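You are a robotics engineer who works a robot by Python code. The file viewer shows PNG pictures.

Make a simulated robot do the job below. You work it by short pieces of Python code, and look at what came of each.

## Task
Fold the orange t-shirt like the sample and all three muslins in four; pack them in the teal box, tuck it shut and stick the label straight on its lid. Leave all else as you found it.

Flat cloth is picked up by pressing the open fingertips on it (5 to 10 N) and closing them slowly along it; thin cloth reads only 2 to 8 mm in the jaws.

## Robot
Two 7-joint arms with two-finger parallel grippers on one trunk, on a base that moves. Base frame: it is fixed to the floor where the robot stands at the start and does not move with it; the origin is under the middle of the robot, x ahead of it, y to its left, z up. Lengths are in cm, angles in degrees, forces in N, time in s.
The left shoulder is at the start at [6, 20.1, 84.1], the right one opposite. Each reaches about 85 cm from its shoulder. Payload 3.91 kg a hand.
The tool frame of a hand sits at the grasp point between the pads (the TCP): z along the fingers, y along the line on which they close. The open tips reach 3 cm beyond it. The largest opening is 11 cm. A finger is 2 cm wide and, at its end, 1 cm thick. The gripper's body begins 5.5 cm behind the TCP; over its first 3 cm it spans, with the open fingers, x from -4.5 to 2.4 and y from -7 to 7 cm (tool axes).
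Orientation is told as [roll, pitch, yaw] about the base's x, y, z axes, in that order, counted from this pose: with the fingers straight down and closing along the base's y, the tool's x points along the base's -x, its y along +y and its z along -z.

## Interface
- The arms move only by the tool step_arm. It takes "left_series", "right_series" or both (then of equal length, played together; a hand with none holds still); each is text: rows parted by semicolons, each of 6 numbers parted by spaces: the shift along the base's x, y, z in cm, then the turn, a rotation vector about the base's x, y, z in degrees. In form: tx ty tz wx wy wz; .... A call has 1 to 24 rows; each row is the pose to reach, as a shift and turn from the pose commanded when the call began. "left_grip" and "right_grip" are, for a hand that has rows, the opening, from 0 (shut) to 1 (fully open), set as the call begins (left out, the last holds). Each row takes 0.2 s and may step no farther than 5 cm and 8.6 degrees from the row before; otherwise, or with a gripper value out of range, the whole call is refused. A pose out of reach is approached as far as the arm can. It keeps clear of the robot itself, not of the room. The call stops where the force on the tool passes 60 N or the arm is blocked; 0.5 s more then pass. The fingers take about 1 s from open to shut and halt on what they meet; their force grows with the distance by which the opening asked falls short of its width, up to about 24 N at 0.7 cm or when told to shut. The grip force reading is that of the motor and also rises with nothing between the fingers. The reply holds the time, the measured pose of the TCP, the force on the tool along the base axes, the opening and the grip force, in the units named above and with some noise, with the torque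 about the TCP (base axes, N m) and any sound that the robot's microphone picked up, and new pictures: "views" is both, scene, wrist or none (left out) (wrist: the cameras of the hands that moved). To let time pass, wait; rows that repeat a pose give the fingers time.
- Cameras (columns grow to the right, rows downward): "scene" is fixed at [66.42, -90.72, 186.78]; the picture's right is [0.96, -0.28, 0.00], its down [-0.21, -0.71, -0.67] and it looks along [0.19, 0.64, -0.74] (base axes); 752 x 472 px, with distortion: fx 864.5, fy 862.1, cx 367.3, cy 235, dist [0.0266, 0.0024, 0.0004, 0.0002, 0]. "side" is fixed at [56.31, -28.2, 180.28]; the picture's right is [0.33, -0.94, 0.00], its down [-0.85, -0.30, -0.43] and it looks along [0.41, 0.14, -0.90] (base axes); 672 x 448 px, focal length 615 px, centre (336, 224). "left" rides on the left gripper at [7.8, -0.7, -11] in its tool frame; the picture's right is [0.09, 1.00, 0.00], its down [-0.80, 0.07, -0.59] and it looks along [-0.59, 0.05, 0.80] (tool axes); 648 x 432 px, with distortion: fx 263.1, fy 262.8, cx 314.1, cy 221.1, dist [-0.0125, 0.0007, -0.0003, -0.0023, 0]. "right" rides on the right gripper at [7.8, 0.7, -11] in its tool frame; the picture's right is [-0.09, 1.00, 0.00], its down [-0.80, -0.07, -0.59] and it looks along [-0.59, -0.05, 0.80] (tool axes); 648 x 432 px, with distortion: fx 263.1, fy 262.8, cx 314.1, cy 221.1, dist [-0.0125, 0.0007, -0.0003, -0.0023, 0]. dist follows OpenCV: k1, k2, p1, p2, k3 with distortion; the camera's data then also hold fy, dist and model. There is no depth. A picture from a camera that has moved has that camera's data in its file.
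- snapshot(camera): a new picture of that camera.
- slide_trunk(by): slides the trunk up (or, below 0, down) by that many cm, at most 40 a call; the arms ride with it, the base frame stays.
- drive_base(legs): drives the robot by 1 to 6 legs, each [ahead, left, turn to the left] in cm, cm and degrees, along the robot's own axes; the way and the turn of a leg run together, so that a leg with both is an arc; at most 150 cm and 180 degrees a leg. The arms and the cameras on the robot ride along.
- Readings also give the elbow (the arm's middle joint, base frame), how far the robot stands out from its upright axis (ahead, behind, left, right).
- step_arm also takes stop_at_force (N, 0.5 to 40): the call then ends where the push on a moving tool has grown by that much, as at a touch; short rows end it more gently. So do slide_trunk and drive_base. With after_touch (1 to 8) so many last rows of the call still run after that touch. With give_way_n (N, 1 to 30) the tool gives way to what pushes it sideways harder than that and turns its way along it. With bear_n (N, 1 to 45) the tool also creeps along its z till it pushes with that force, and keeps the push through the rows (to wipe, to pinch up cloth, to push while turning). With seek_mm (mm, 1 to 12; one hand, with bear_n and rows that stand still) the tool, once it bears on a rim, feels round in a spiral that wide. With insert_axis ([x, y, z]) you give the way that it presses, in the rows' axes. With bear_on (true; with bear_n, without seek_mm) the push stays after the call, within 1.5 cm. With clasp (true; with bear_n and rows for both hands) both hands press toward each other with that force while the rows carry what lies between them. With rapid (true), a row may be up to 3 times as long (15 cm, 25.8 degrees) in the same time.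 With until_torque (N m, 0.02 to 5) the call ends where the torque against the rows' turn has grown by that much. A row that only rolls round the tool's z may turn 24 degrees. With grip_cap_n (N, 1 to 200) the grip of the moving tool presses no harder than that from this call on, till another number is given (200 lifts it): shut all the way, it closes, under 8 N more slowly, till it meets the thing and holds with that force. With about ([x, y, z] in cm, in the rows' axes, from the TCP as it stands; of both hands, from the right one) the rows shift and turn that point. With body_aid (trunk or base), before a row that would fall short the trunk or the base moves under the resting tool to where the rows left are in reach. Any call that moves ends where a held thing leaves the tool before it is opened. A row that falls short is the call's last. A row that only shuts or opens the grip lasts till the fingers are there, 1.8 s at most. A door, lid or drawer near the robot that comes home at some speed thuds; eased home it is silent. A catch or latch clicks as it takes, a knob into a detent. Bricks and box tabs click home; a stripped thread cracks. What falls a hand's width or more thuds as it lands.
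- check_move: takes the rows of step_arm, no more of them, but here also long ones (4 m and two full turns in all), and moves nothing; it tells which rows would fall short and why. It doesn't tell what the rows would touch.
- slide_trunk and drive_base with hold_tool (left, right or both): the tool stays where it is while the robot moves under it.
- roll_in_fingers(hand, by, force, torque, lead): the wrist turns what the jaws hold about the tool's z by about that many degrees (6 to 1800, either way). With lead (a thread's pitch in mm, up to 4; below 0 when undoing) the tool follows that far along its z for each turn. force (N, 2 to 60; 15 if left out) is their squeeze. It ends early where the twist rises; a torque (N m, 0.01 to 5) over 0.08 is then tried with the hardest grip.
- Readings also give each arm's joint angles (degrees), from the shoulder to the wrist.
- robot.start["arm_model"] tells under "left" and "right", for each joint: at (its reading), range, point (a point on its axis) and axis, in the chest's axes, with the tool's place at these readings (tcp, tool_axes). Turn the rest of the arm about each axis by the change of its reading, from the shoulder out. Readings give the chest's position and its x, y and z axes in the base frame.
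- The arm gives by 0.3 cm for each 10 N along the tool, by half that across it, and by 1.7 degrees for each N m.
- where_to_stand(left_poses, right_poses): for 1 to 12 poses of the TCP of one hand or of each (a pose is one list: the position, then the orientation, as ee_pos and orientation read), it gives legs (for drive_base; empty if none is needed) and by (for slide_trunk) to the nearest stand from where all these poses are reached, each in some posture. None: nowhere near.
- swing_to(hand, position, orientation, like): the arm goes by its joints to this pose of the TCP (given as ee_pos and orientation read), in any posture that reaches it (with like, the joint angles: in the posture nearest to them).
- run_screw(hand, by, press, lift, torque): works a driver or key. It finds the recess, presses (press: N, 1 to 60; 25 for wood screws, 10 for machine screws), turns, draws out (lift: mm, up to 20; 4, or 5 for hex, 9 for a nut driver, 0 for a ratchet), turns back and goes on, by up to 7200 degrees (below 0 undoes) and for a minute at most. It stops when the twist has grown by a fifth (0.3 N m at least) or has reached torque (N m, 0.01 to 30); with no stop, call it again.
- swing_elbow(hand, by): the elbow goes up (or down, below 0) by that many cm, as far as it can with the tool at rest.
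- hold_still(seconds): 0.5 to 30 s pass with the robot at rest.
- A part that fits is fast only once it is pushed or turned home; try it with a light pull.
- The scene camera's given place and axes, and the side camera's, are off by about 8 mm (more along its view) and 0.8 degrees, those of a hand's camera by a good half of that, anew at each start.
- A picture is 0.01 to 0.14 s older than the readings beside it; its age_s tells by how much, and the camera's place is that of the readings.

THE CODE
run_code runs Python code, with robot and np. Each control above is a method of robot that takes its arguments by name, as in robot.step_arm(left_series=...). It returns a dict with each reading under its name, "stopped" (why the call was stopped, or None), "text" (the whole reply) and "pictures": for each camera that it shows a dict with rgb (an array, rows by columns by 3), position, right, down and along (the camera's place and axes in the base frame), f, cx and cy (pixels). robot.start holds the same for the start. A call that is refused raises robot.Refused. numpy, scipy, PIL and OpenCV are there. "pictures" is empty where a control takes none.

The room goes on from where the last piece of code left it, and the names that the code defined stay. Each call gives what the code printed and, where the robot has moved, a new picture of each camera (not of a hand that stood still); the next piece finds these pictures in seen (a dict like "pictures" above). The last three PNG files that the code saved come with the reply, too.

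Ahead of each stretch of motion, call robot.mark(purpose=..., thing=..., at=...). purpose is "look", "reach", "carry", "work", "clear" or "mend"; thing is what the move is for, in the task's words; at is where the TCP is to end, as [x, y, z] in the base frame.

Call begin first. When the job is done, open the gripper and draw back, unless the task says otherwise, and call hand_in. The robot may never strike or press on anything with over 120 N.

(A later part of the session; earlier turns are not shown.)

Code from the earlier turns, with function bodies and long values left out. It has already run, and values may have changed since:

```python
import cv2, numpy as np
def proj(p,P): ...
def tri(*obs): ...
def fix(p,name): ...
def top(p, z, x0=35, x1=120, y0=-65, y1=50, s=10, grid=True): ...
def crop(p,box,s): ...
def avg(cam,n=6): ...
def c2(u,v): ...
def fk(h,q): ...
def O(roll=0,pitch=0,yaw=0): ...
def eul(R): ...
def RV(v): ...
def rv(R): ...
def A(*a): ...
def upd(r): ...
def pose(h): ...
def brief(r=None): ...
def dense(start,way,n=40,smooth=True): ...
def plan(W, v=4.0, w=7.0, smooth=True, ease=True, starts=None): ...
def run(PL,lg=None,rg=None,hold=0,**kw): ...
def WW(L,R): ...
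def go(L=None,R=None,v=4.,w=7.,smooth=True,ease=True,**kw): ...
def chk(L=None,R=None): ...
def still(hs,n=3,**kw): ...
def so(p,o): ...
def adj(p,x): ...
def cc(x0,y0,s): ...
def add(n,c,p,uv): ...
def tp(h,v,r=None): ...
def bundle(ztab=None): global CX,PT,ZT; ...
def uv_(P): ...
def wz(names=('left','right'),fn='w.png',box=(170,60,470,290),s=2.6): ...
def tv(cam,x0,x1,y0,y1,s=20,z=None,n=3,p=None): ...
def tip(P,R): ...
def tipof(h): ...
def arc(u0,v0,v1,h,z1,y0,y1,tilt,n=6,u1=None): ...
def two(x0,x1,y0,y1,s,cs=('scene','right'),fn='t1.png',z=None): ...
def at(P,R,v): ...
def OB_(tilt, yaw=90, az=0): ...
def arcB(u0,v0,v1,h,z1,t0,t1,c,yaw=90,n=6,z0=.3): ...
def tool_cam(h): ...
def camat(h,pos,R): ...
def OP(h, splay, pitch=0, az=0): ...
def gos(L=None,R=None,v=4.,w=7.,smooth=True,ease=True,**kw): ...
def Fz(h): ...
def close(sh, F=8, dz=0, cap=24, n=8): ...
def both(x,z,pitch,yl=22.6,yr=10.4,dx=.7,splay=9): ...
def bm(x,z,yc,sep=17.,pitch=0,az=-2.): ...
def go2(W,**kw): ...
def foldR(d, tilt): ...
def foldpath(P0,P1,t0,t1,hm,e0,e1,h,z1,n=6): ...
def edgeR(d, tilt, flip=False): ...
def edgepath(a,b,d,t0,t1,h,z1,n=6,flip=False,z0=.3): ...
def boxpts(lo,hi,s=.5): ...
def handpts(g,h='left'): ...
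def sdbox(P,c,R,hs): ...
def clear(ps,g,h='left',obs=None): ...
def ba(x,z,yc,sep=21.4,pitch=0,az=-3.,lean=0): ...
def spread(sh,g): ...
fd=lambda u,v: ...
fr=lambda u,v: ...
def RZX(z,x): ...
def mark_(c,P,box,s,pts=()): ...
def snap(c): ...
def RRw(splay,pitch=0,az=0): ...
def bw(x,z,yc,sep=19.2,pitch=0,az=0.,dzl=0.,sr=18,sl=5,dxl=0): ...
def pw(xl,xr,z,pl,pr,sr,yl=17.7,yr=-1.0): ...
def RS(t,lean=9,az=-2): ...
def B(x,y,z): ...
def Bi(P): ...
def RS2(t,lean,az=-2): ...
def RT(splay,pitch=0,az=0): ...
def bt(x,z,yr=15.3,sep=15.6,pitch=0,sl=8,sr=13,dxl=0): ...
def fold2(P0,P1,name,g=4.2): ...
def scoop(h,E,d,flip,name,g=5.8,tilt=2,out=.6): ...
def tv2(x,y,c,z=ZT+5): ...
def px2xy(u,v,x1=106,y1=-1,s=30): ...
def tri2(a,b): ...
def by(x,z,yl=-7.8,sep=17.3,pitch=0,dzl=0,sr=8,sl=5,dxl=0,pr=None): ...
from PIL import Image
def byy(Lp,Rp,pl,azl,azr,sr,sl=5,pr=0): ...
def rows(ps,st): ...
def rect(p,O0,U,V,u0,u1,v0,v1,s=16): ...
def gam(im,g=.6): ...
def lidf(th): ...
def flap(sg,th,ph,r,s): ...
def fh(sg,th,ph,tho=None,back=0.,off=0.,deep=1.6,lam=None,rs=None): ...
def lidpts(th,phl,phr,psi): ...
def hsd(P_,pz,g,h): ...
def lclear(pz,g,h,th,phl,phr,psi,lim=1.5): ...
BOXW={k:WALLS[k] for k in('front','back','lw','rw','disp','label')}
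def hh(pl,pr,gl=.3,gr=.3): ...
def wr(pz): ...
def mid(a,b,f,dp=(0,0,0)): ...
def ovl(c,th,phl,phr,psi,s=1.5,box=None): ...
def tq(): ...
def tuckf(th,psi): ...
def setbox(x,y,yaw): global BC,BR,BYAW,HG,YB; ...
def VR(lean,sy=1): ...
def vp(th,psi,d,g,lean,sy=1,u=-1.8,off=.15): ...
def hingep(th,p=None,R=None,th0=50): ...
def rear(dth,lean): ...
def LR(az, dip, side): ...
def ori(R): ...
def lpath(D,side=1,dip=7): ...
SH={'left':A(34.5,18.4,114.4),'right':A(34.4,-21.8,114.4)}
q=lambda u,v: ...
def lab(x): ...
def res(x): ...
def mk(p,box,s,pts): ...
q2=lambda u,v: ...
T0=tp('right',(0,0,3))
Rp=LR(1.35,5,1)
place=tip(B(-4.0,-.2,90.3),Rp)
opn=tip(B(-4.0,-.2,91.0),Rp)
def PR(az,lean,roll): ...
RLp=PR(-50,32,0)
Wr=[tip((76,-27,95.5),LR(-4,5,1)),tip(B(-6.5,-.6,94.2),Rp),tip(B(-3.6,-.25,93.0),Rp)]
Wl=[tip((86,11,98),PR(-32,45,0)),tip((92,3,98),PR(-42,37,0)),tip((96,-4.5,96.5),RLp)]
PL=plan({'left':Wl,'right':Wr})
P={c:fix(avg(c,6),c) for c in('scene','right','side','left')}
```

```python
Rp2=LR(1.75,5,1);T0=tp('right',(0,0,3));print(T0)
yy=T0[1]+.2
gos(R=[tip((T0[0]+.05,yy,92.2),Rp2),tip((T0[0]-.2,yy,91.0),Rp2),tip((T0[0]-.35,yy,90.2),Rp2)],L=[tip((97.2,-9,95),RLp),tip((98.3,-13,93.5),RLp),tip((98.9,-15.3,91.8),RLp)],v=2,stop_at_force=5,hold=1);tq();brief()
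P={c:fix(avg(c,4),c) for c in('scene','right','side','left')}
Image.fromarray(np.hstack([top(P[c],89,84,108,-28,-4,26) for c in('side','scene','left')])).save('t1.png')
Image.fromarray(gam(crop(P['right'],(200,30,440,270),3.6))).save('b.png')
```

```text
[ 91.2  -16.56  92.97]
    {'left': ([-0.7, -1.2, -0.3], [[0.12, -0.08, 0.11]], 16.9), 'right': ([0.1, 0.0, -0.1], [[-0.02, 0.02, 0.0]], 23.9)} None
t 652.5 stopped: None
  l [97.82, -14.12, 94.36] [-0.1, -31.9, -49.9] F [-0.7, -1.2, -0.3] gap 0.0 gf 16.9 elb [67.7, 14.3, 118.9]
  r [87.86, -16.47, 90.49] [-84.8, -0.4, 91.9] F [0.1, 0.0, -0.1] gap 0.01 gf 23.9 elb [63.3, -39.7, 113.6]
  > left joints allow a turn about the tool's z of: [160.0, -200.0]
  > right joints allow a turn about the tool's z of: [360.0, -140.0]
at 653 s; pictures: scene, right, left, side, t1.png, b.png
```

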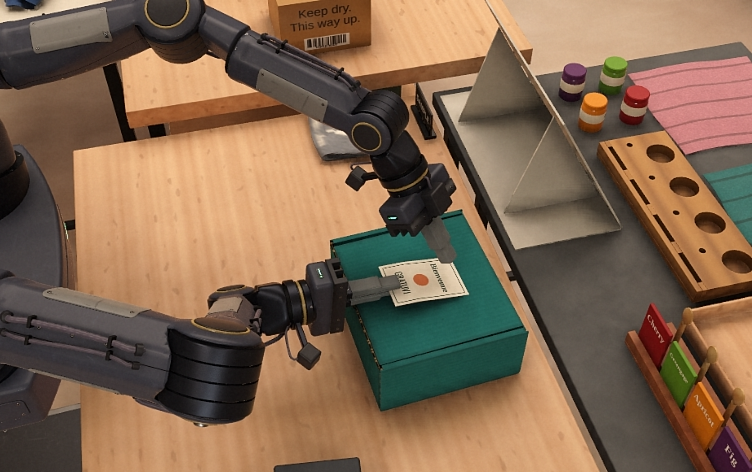

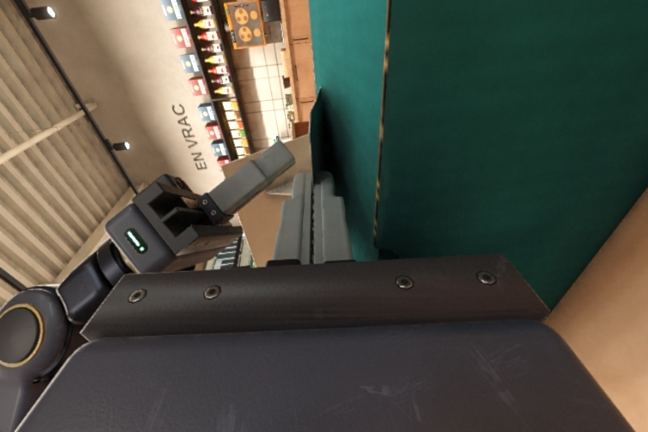

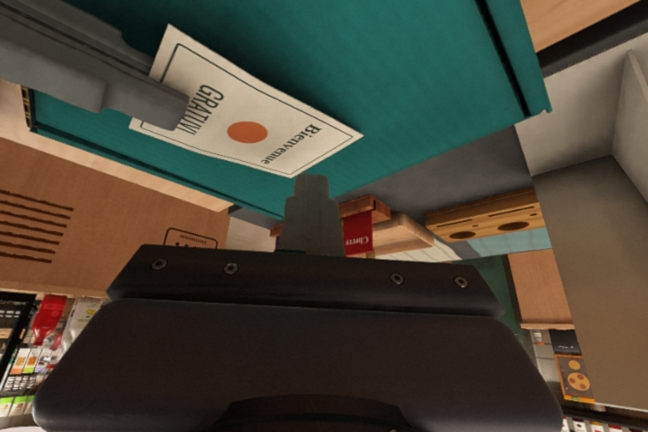

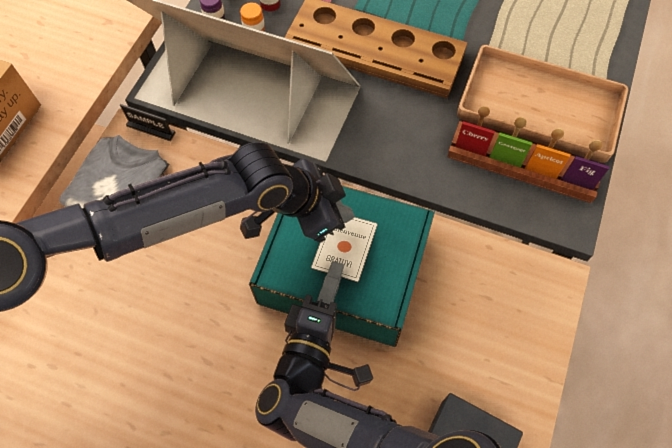

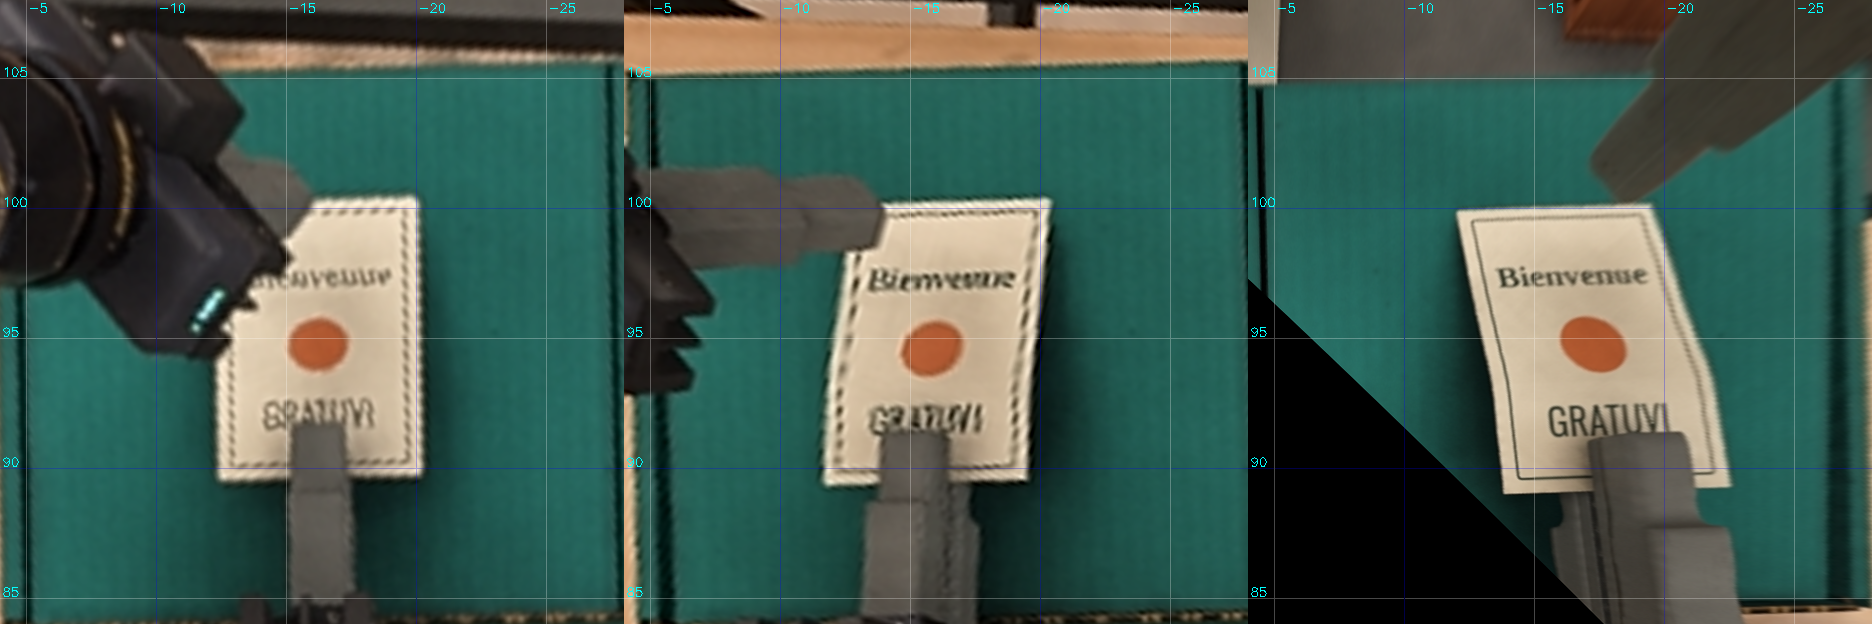

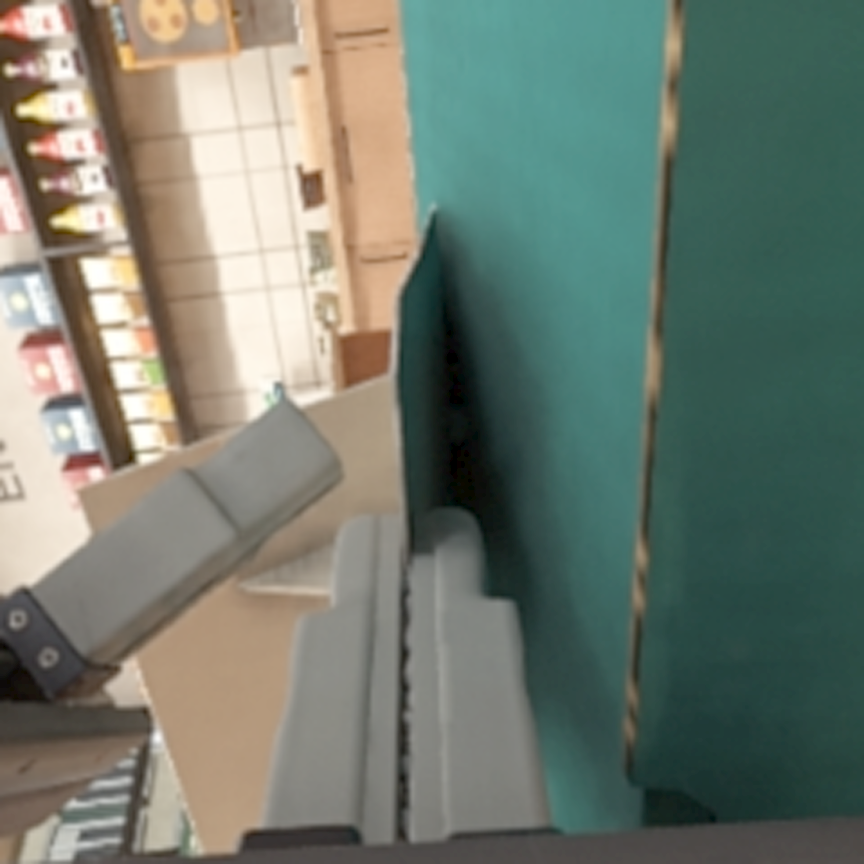

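```python
robot.mark(purpose='work',thing='label, press it on',at=[98.3,-15.6,91.7])
gos(L=[tip((99.3,-16.6,90.2),RLp)],v=1.2,ease=False);f0=Fz('left')
go(L=[tip((99.3,-16.6,88.6),RLp)],v=.2,ease=False,stop_at_force=4);tq();brief();print(f0,tp('left',(1,0,3)))
P={c:fix(avg(c,4),c) for c in('scene','right','left')}
Image.fromarray(np.hstack([gam(crop(P['right'],(200,30,440,270),3.6)),gam(crop(P['left'],(120,0,400,240),3.6))])).save('b.png')
```

```text
{'left': ([-1.8, -1.1, 0.9], [[0.1, -0.07, 0.11]], 17.3), 'right': ([1.1, -0.1, -0.6], [[-0.04, 0.02, 0.01]], 23.8)} stopped in row 8 (left hand): the force on the tool changed by as much as was asked; the commanded pose now lies on the row's line, as far along as the tool got
t 655.5 stopped: stopped in row 8 (left hand): the force on the tool changed by as much as was asked; the commanded pose now lies on the row's line, as far along as the tool got
  l [98.28, -15.38, 91.64] [0.2, -32.2, -50.1] F [-1.8, -1.1, 0.9] gap 0.0 gf 17.3 elb [67.6, 12.5, 116.6]
  r [87.87, -16.46, 90.5] [-84.8, -0.4, 91.9] F [1.1, -0.1, -0.6] gap 0.01 gf 23.8 elb [63.3, -39.7, 113.6]
  > left joints allow a turn about the tool's z of: [160.0, -200.0]
  > stopped in row 8 (left hand): the force on the tool changed by as much as was asked; the commanded pose now lies on the row's line, as far along as the tool got
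-0.1 [ 98.77 -15.95  88.57]
at 655 s; pictures: scene, left, side, b.png
```

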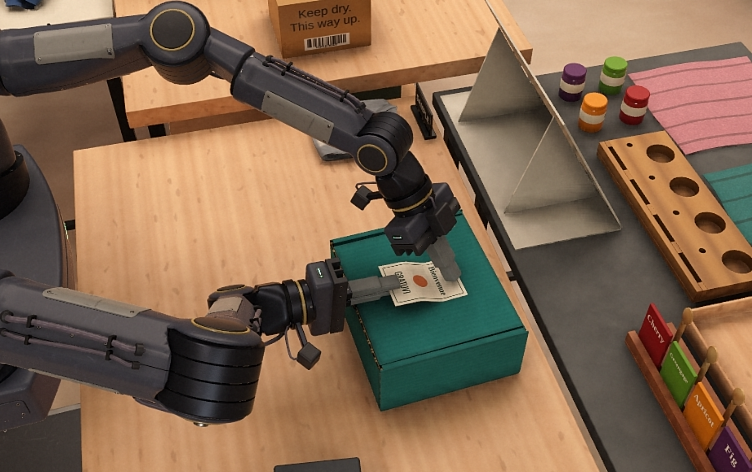

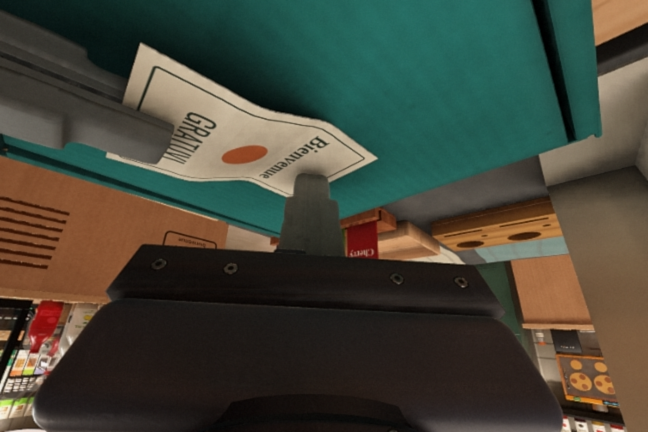

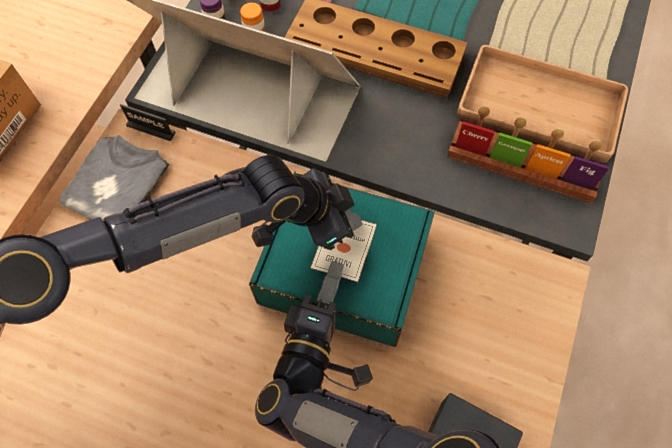

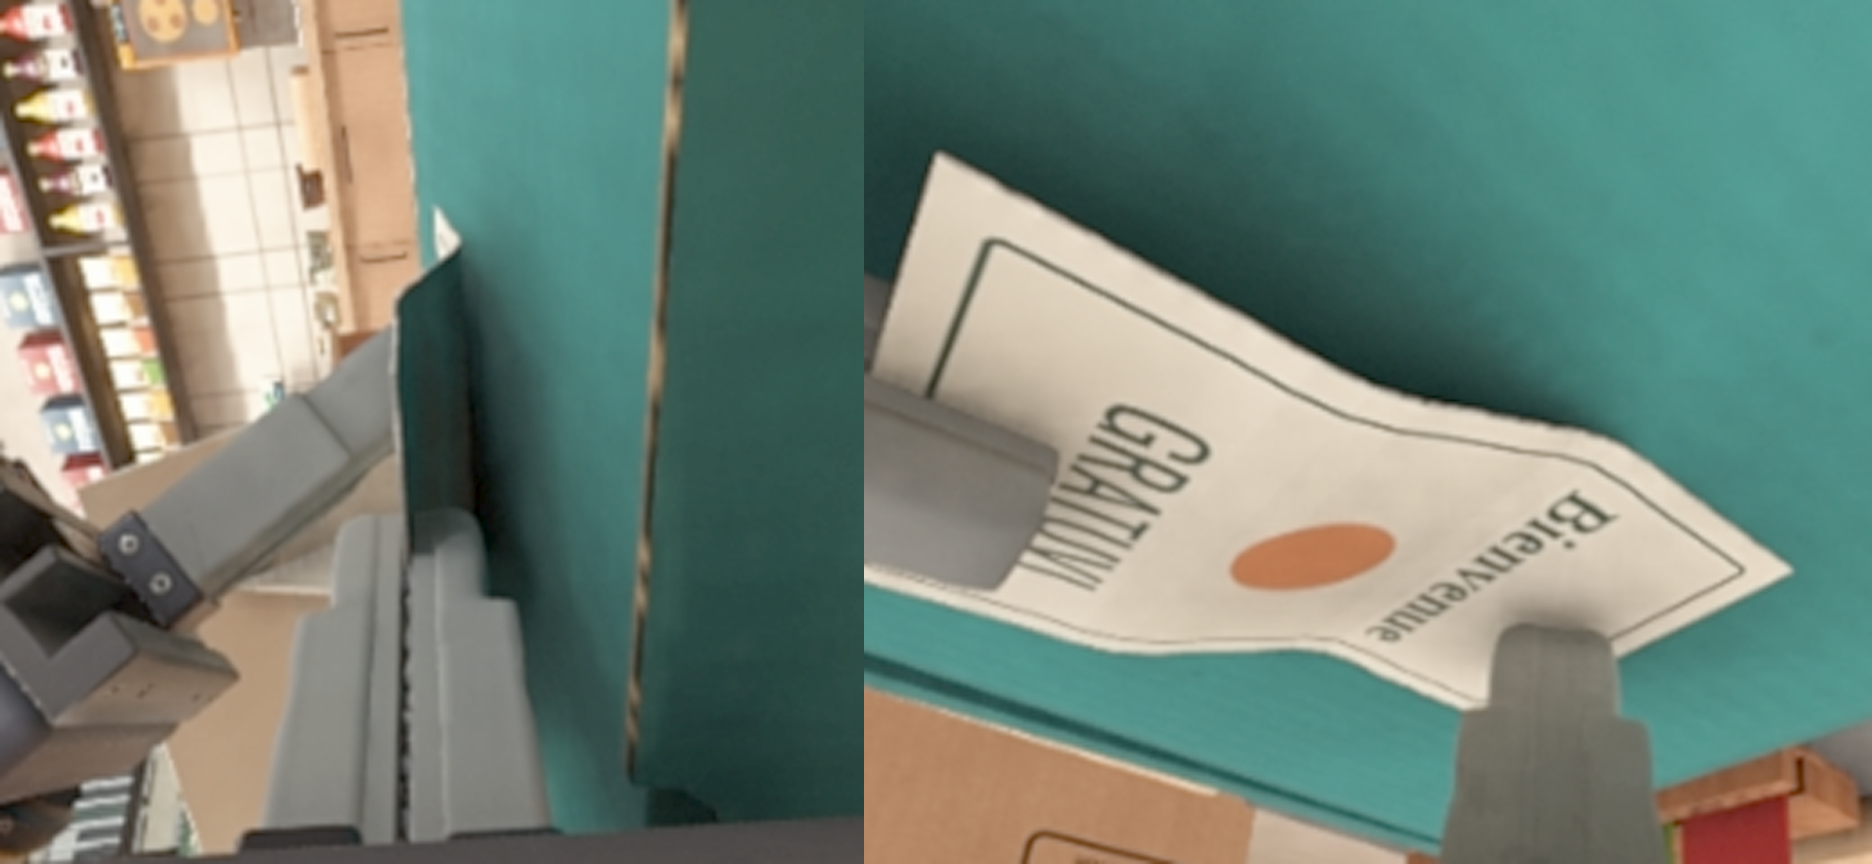

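```python
pl_,Rl=pose('left');pr_,Rr=pose('right')
go(L=[(pl_-A(0,0,.14),Rl)],hold=1);print(Fz('left'))
robot.mark(purpose='clear',thing='label',at=[80,-17,93])
go(R=[(pr_+A(.15,0,.5),Rr)],rg=1.3,hold=2);tq()
zr=Rr[:,2]
gos(R=[(pr_+A(0,0,.45)-zr*2.6,Rr),(pr_+A(0,0,1.5)-zr*6,Rr),(pr_+A(0,-3,4)-zr*10,RV((0,8,0))@Rr)],v=2.5,hold=1);tq();brief()
P={c:fix(avg(c,4),c) for c in('scene','right','left')}
Image.fromarray(np.hstack([gam(crop(P['right'],(200,30,440,270),3.6)),gam(crop(P['left'],(120,0,400,240),3.6))])).save('b.png')
```

```text
2.2
    {'left': ([-1.1, -0.6, 2.1], [[0.13, -0.1, 0.12]], 17.0), 'right': ([0.2, 0.1, -0.3], [[-0.02, -0.01, 0.02]], 0.1)} None
    {'left': ([-0.9, -1.1, -0.1], [[0.11, -0.1, 0.12]], 16.4), 'right': ([0.3, 0.2, -0.3], [[-0.03, -0.02, -0.02]], 0.1)} None
t 658.7 stopped: None
  l [98.29, -15.4, 91.49] [0.2, -32.2, -50.1] F [-0.9, -1.1, -0.1] gap 0.0 gf 16.4 elb [67.6, 12.4, 116.5]
  r [77.93, -19.82, 95.39] [-76.9, -0.8, 91.9] F [0.3, 0.2, -0.3] gap 1.32 gf 0.1 elb [59.1, -44.3, 120.2]
  > right joints allow a turn about the tool's z of: [360.0, -130.0]
at 659 s; pictures: scene, right, side, b.png
```

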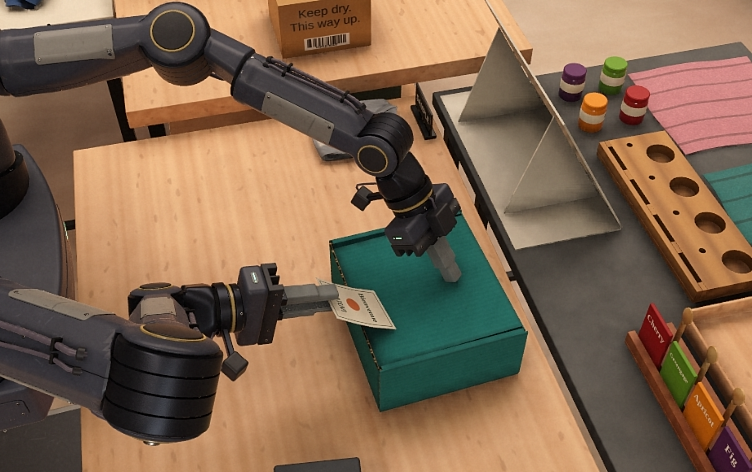

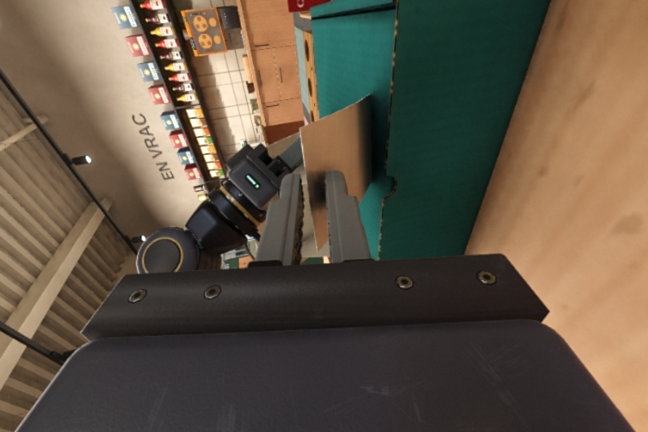

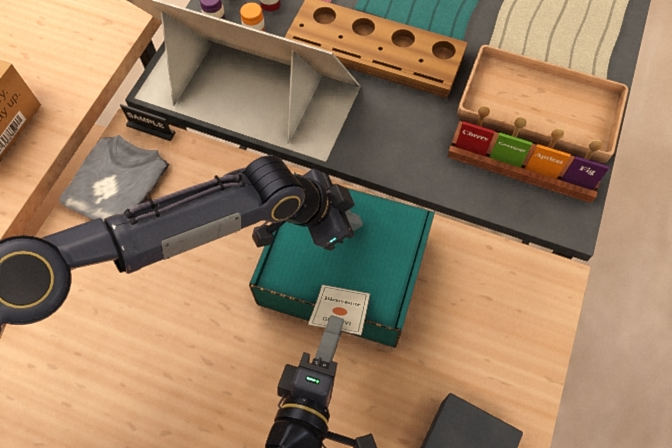

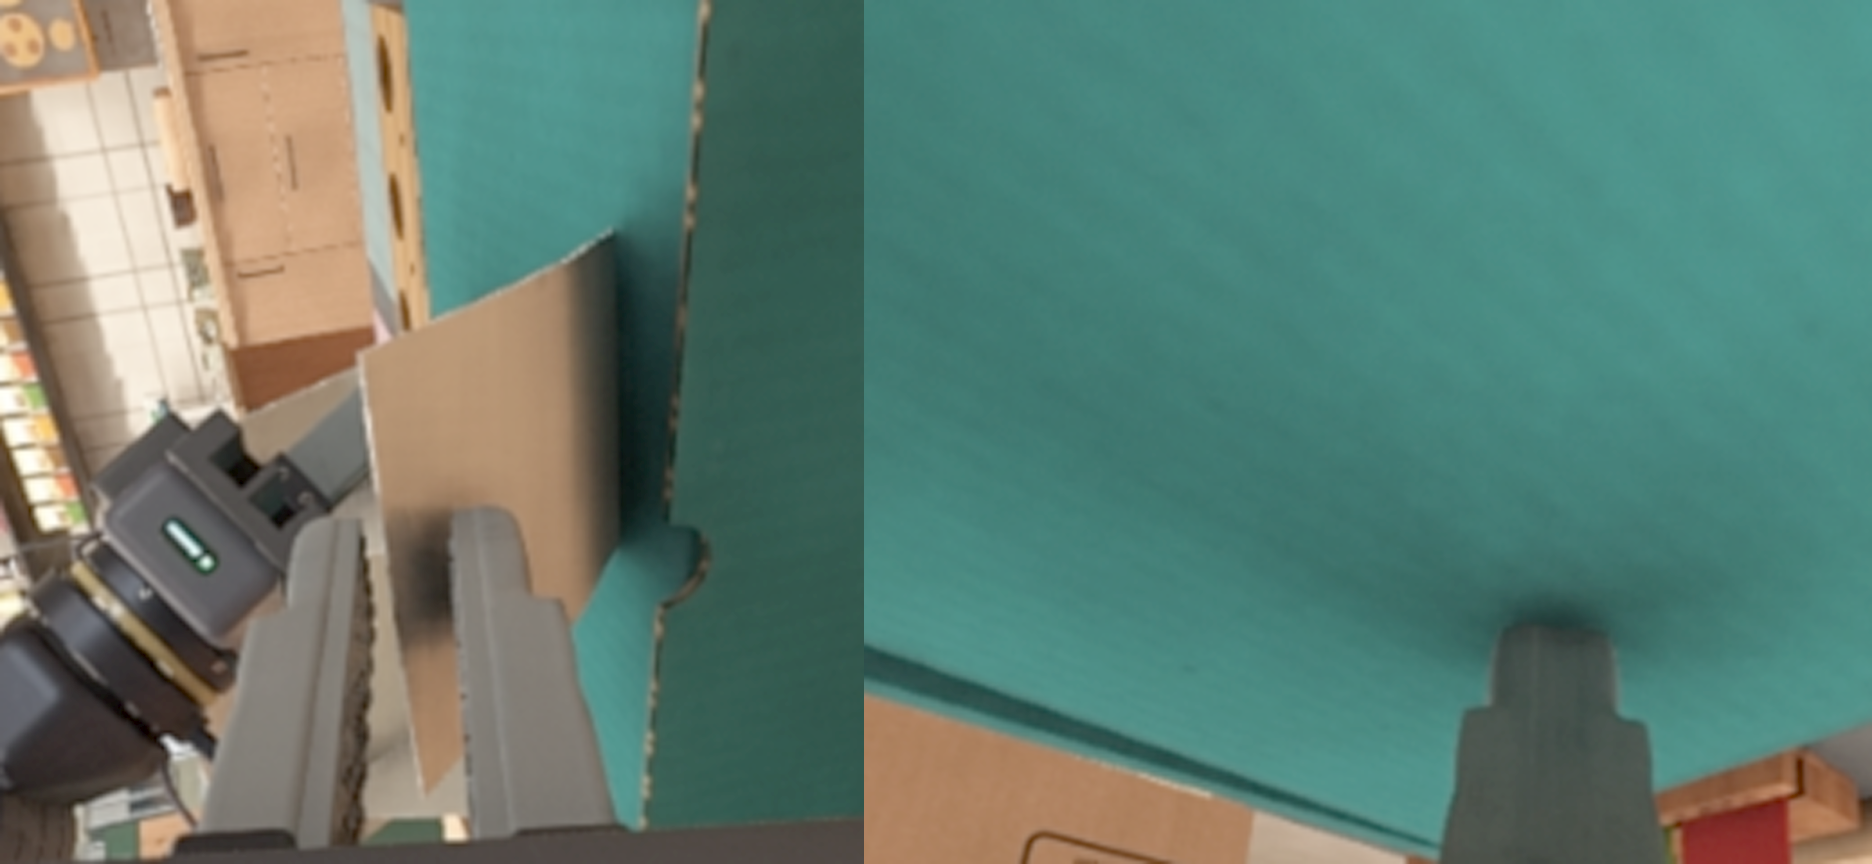

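```python
robot.mark(purpose='mend',thing='label',at=[88.2,-16.4,93.3])
pl_,Rl=pose('left');pr_,Rr=pose('right')
go(L=[(pl_+A(-.5,2.5,4),Rl)],R=[(pr_+A(0,0,-.1),Rr)],rg=0,v=2,hold=1);brief()
P={c:fix(avg(c,4),c) for c in('scene','right','side')}
Image.fromarray(np.hstack([gam(crop(P['right'],(200,30,440,270),3.6)),crop(P['side'],(290,260,386,356),9)])).save('b.png')
```

```text
t 660.2 stopped: None
  l [97.81, -12.93, 95.52] [0.2, -32.3, -50.1] F [-1.0, -1.1, -0.2] gap 0.0 gf 16.6 elb [67.6, 15.6, 120.1]
  r [78.0, -19.89, 95.3] [-76.8, -0.9, 91.9] F [0.1, -0.1, -0.2] gap 0.01 gf 23.7 elb [59.1, -44.4, 120.2]
  > left joints allow a turn about the tool's z of: [160.0, -200.0]
  > right joints allow a turn about the tool's z of: [360.0, -160.0]
at 660 s; pictures: scene, right, left, side, b.png
```

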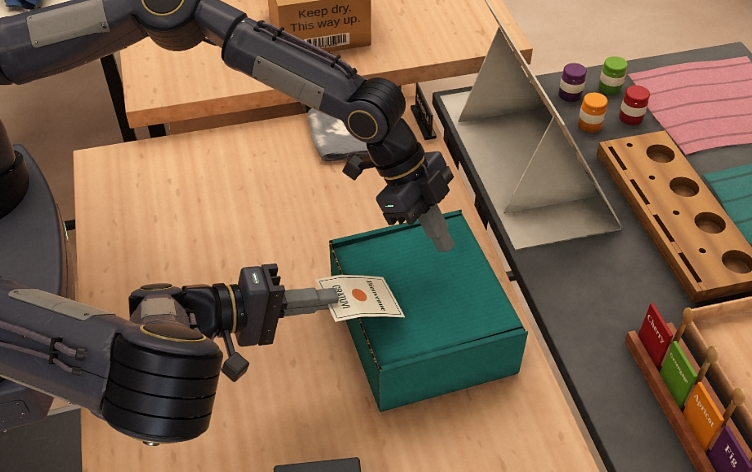

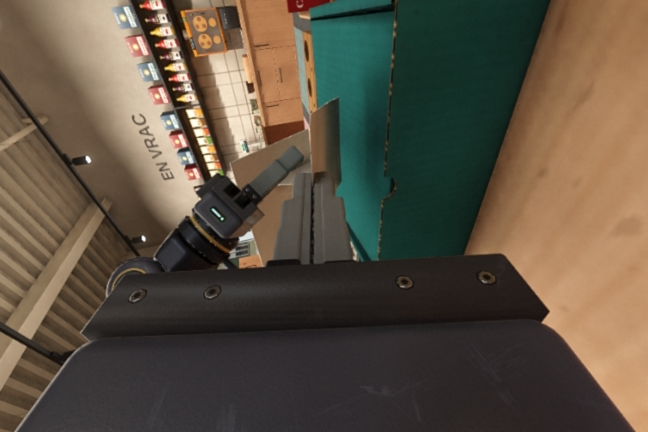

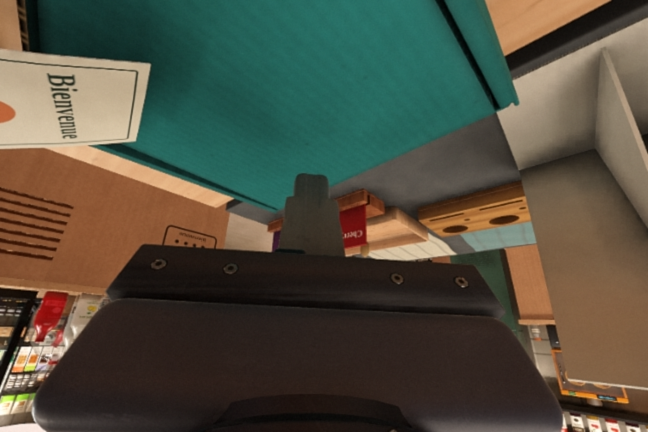

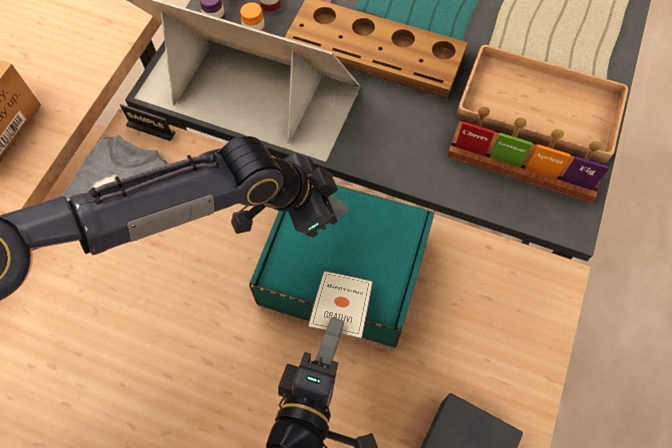

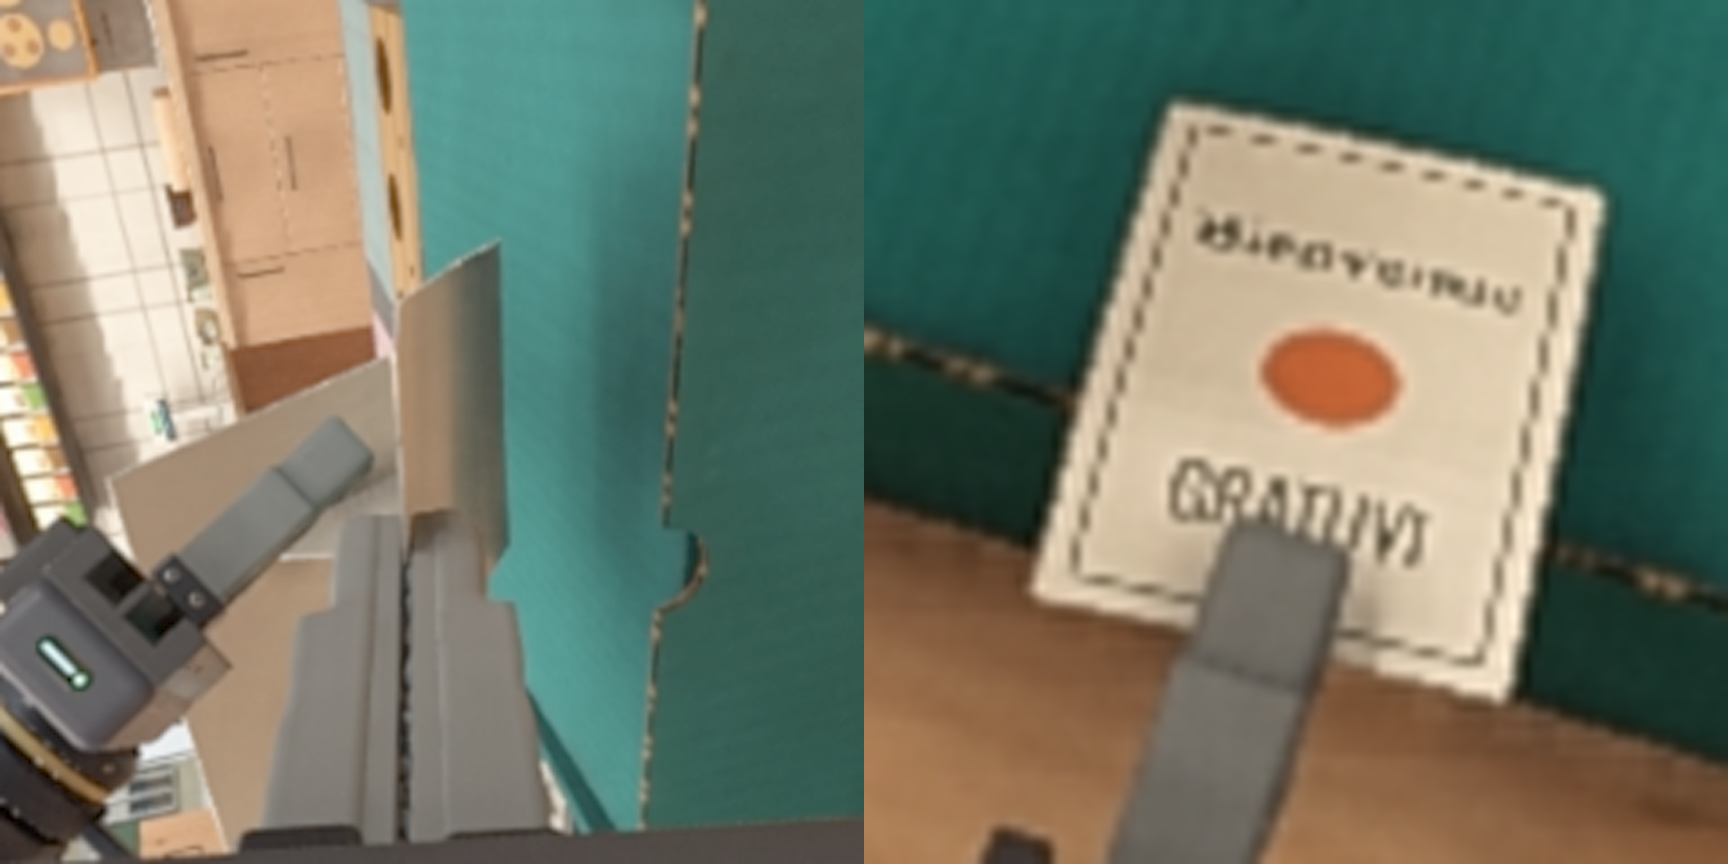

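```python
P={c:fix(avg(c,6),c) for c in('scene','side')}
T0=tp('right',(0,0,3));print(T0)
Image.fromarray(np.hstack([top(P[c],94.9,76,94,-27,-12,50) for c in('side','scene')])).save('t1.png')
```

```text
[ 80.92 -19.78  94.62]
at 660 s; pictures: t1.png
```

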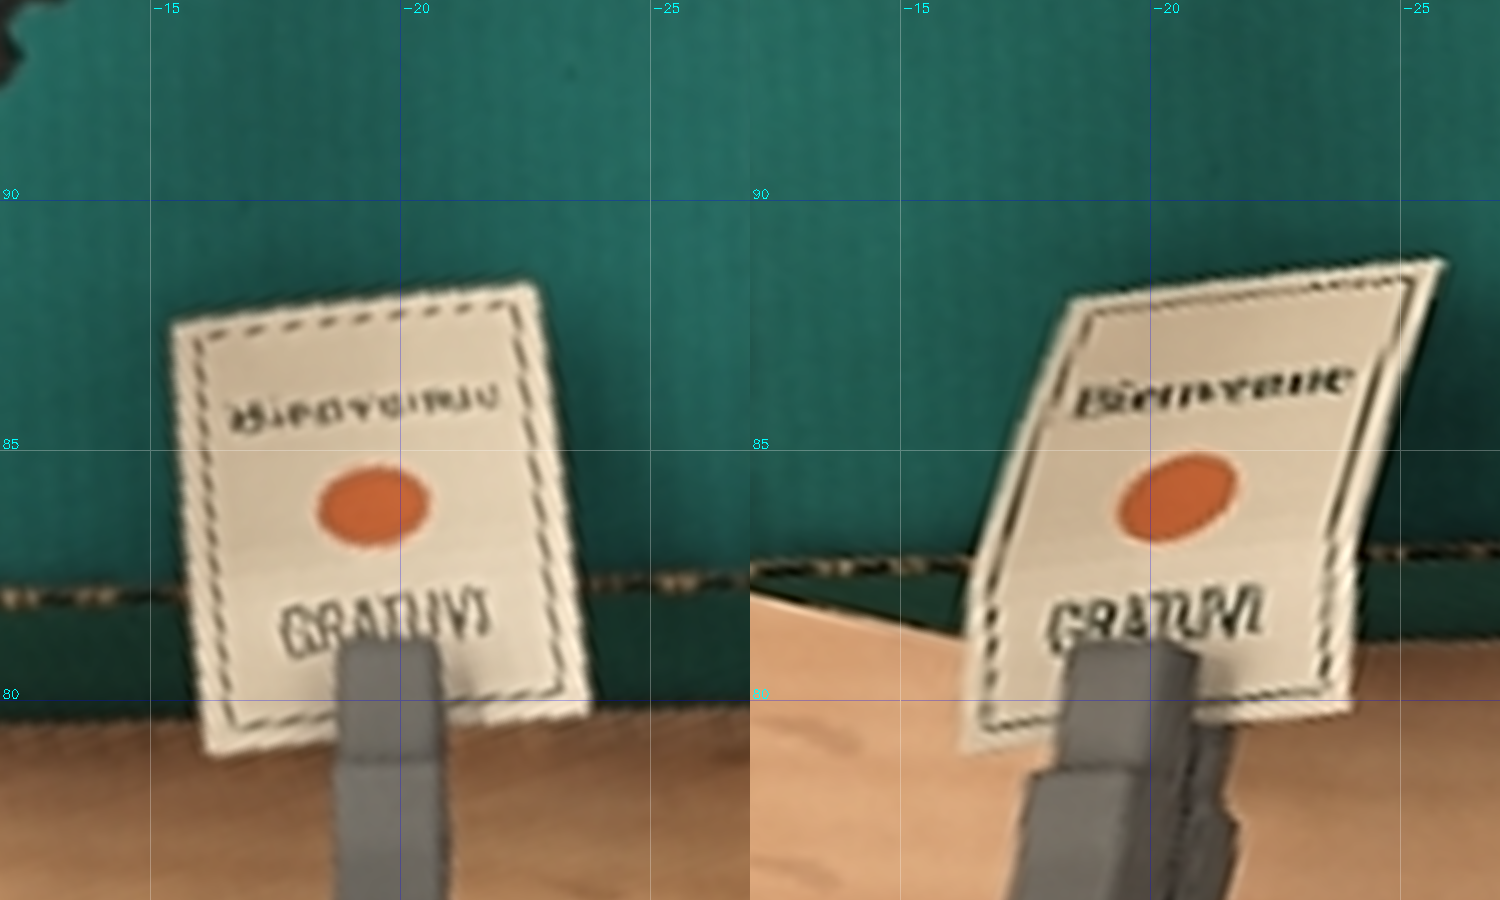

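```python
Rp3=LR(-2.75,5,1)
robot.mark(purpose='carry',thing='label',at=[87.9,-16.1,90.5])
Wr=[tip(B(-8,-1.2,94.3),LR(-1,8,1)),tip(B(-3.65,.1,93.0),Rp3)]
gos(R=Wr,v=2.5,w=4,hold=1)
Pq=fix(avg('side',5),'side');Pq2=fix(avg('scene',5),'scene');brief()
Image.fromarray(np.hstack([top(p,93.1,86,108,-24,-8,40) for p in(Pq,Pq2)])).save('t1.png')
```

```text
t 661.8 stopped: None
  l [97.81, -12.93, 95.53] [0.2, -32.3, -50.1] F [-0.9, -1.1, -0.1] gap 0.0 gf 16.9 elb [67.6, 15.6, 120.1]
  r [88.12, -15.96, 93.27] [-84.9, 0.4, 87.1] F [0.1, 0.1, -0.2] gap 0.01 gf 23.3 elb [63.9, -38.5, 115.2]
  > right joints allow a turn about the tool's z of: [360.0, -140.0]
at 662 s; pictures: scene, right, side, t1.png
```

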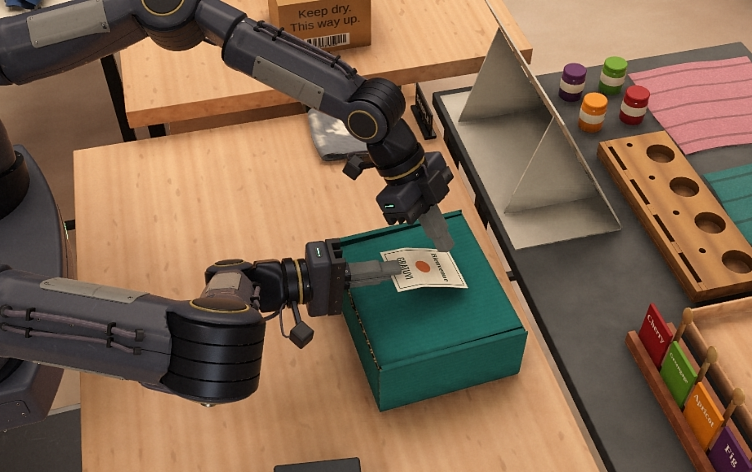

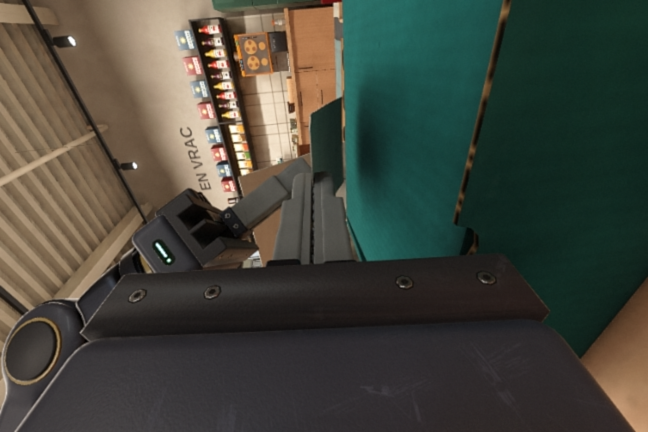

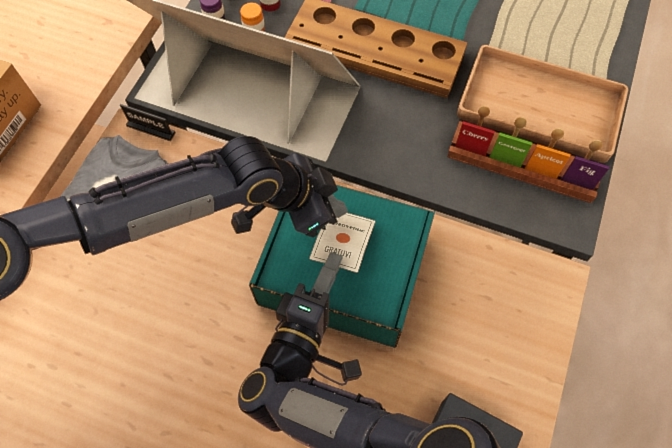

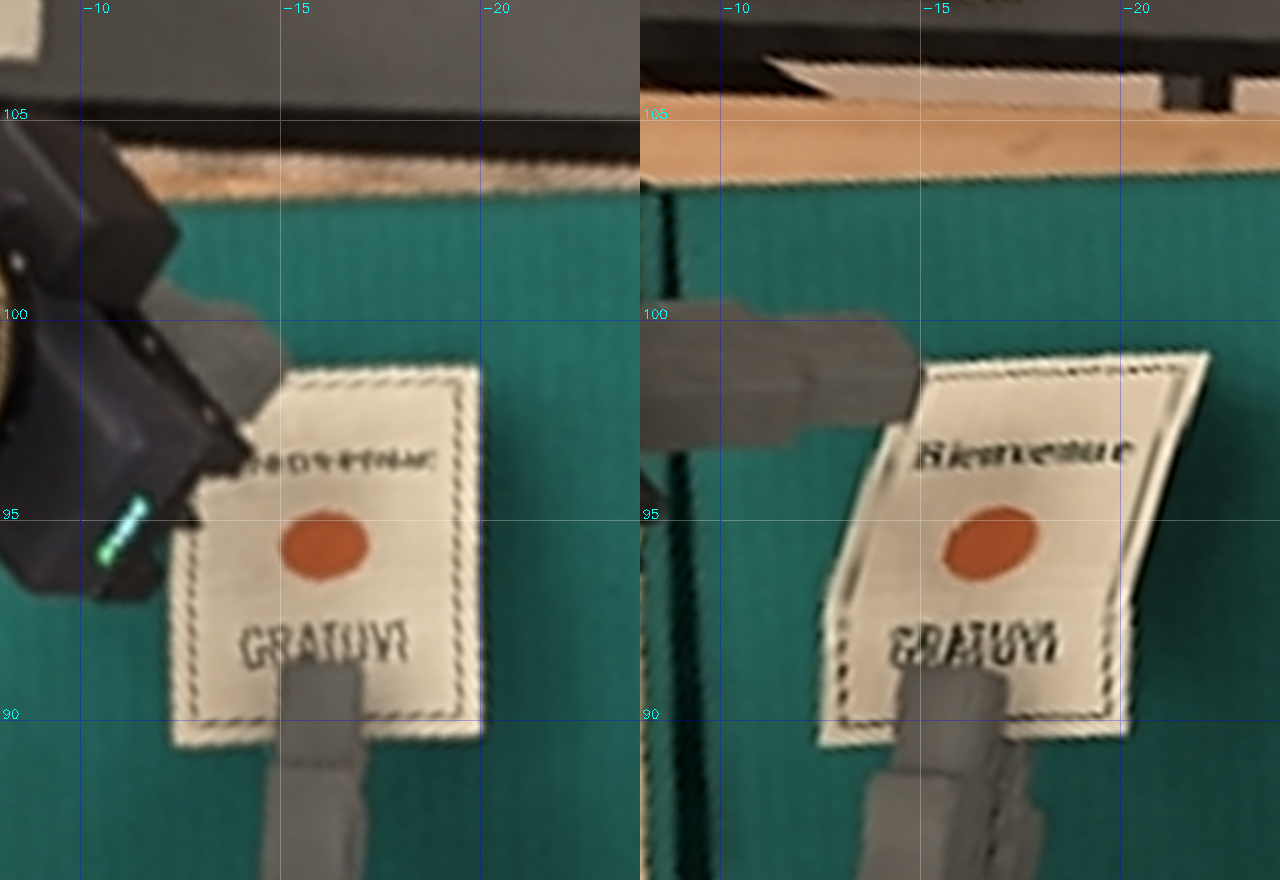

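```python
Rp3=LR(-3.3,5,1);T0=tp('right',(0,0,3));yy=T0[1]-.1
gos(R=[tip((T0[0]+.05,yy,92.2),Rp3),tip((T0[0]-.15,yy,91.0),Rp3),tip((T0[0]-.2,yy,90.2),Rp3)],L=[tip((99,-14.6,92.8),RLp),tip((99.1,-15.6,91.8),RLp),tip((99.2,-16.5,90.6),RLp)],v=1.5,hold=1);tq()
robot.mark(purpose='work',thing='label, press it on',at=[98.2,-15.4,91.4])
pl_,Rl=pose('left');pr_,Rr=pose('right')
go(L=[tip((99.2,-16.6,89.15),RLp)],R=[(pr_+A(.15,0,0),Rr)],v=.5,ease=False,hold=1);tq()
for i in range(4):
    f=Fz('left')+.2
    if f>8: break
    pl_,Rl=pose('left');go(L=[(pl_-A(0,0,min(.3,.08+(9.5-f)*.03)),Rl)],hold=2);tq();print(tp('left',(1,0,3)))
brief()
P={c:fix(avg(c,4),c) for c in('scene','right','left')}
Image.fromarray(np.hstack([gam(crop(P['right'],(200,30,440,270),3.6)),gam(crop(P['left'],(120,0,400,240),3.6))])).save('b.png')
```

```text
{'left': ([-1.0, -1.1, 0.1], [[0.13, -0.1, 0.12]], 17.3), 'right': ([0.0, -0.1, -0.3], [[-0.01, -0.01, 0.01]], 23.9)} None
    {'left': ([-1.0, -1.1, -0.2], [[0.11, -0.11, 0.12]], 16.9), 'right': ([0.1, 0.0, 0.0], [[-0.01, 0.03, 0.0]], 24.3)} None
    {'left': ([-1.6, -1.0, 1.8], [[0.11, -0.09, 0.11]], 16.8), 'right': ([1.4, -0.2, 0.1], [[-0.03, 0.07, 0.0]], 23.3)} None
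[ 98.64 -16.01  88.41]
    {'left': ([-1.7, -1.7, 7.6], [[0.04, -0.11, 0.11]], 16.8), 'right': ([1.9, 0.3, 0.1], [[-0.1, 0.08, -0.02]], 23.6)} None
[ 98.65 -16.    88.39]
    {'left': ([-2.2, -1.9, 9.4], [[0.04, -0.1, 0.1]], 17.0), 'right': ([2.3, 0.1, 0.1], [[-0.1, 0.08, -0.02]], 24.0)} None
[ 98.64 -16.01  88.39]
t 666.1 stopped: None
  l [98.14, -15.42, 91.46] [0.1, -32.5, -50.1] F [-2.2, -1.9, 9.4] gap 0.0 gf 17.0 elb [67.6, 12.5, 116.7]
  r [88.15, -16.06, 90.41] [-85.4, 0.1, 86.6] F [2.3, 0.1, 0.1] gap 0.01 gf 24.0 elb [64.1, -38.1, 112.7]
  > left joints allow a turn about the tool's z of: [160.0, -200.0]
at 666 s; pictures: scene, right, left, side, b.png
```

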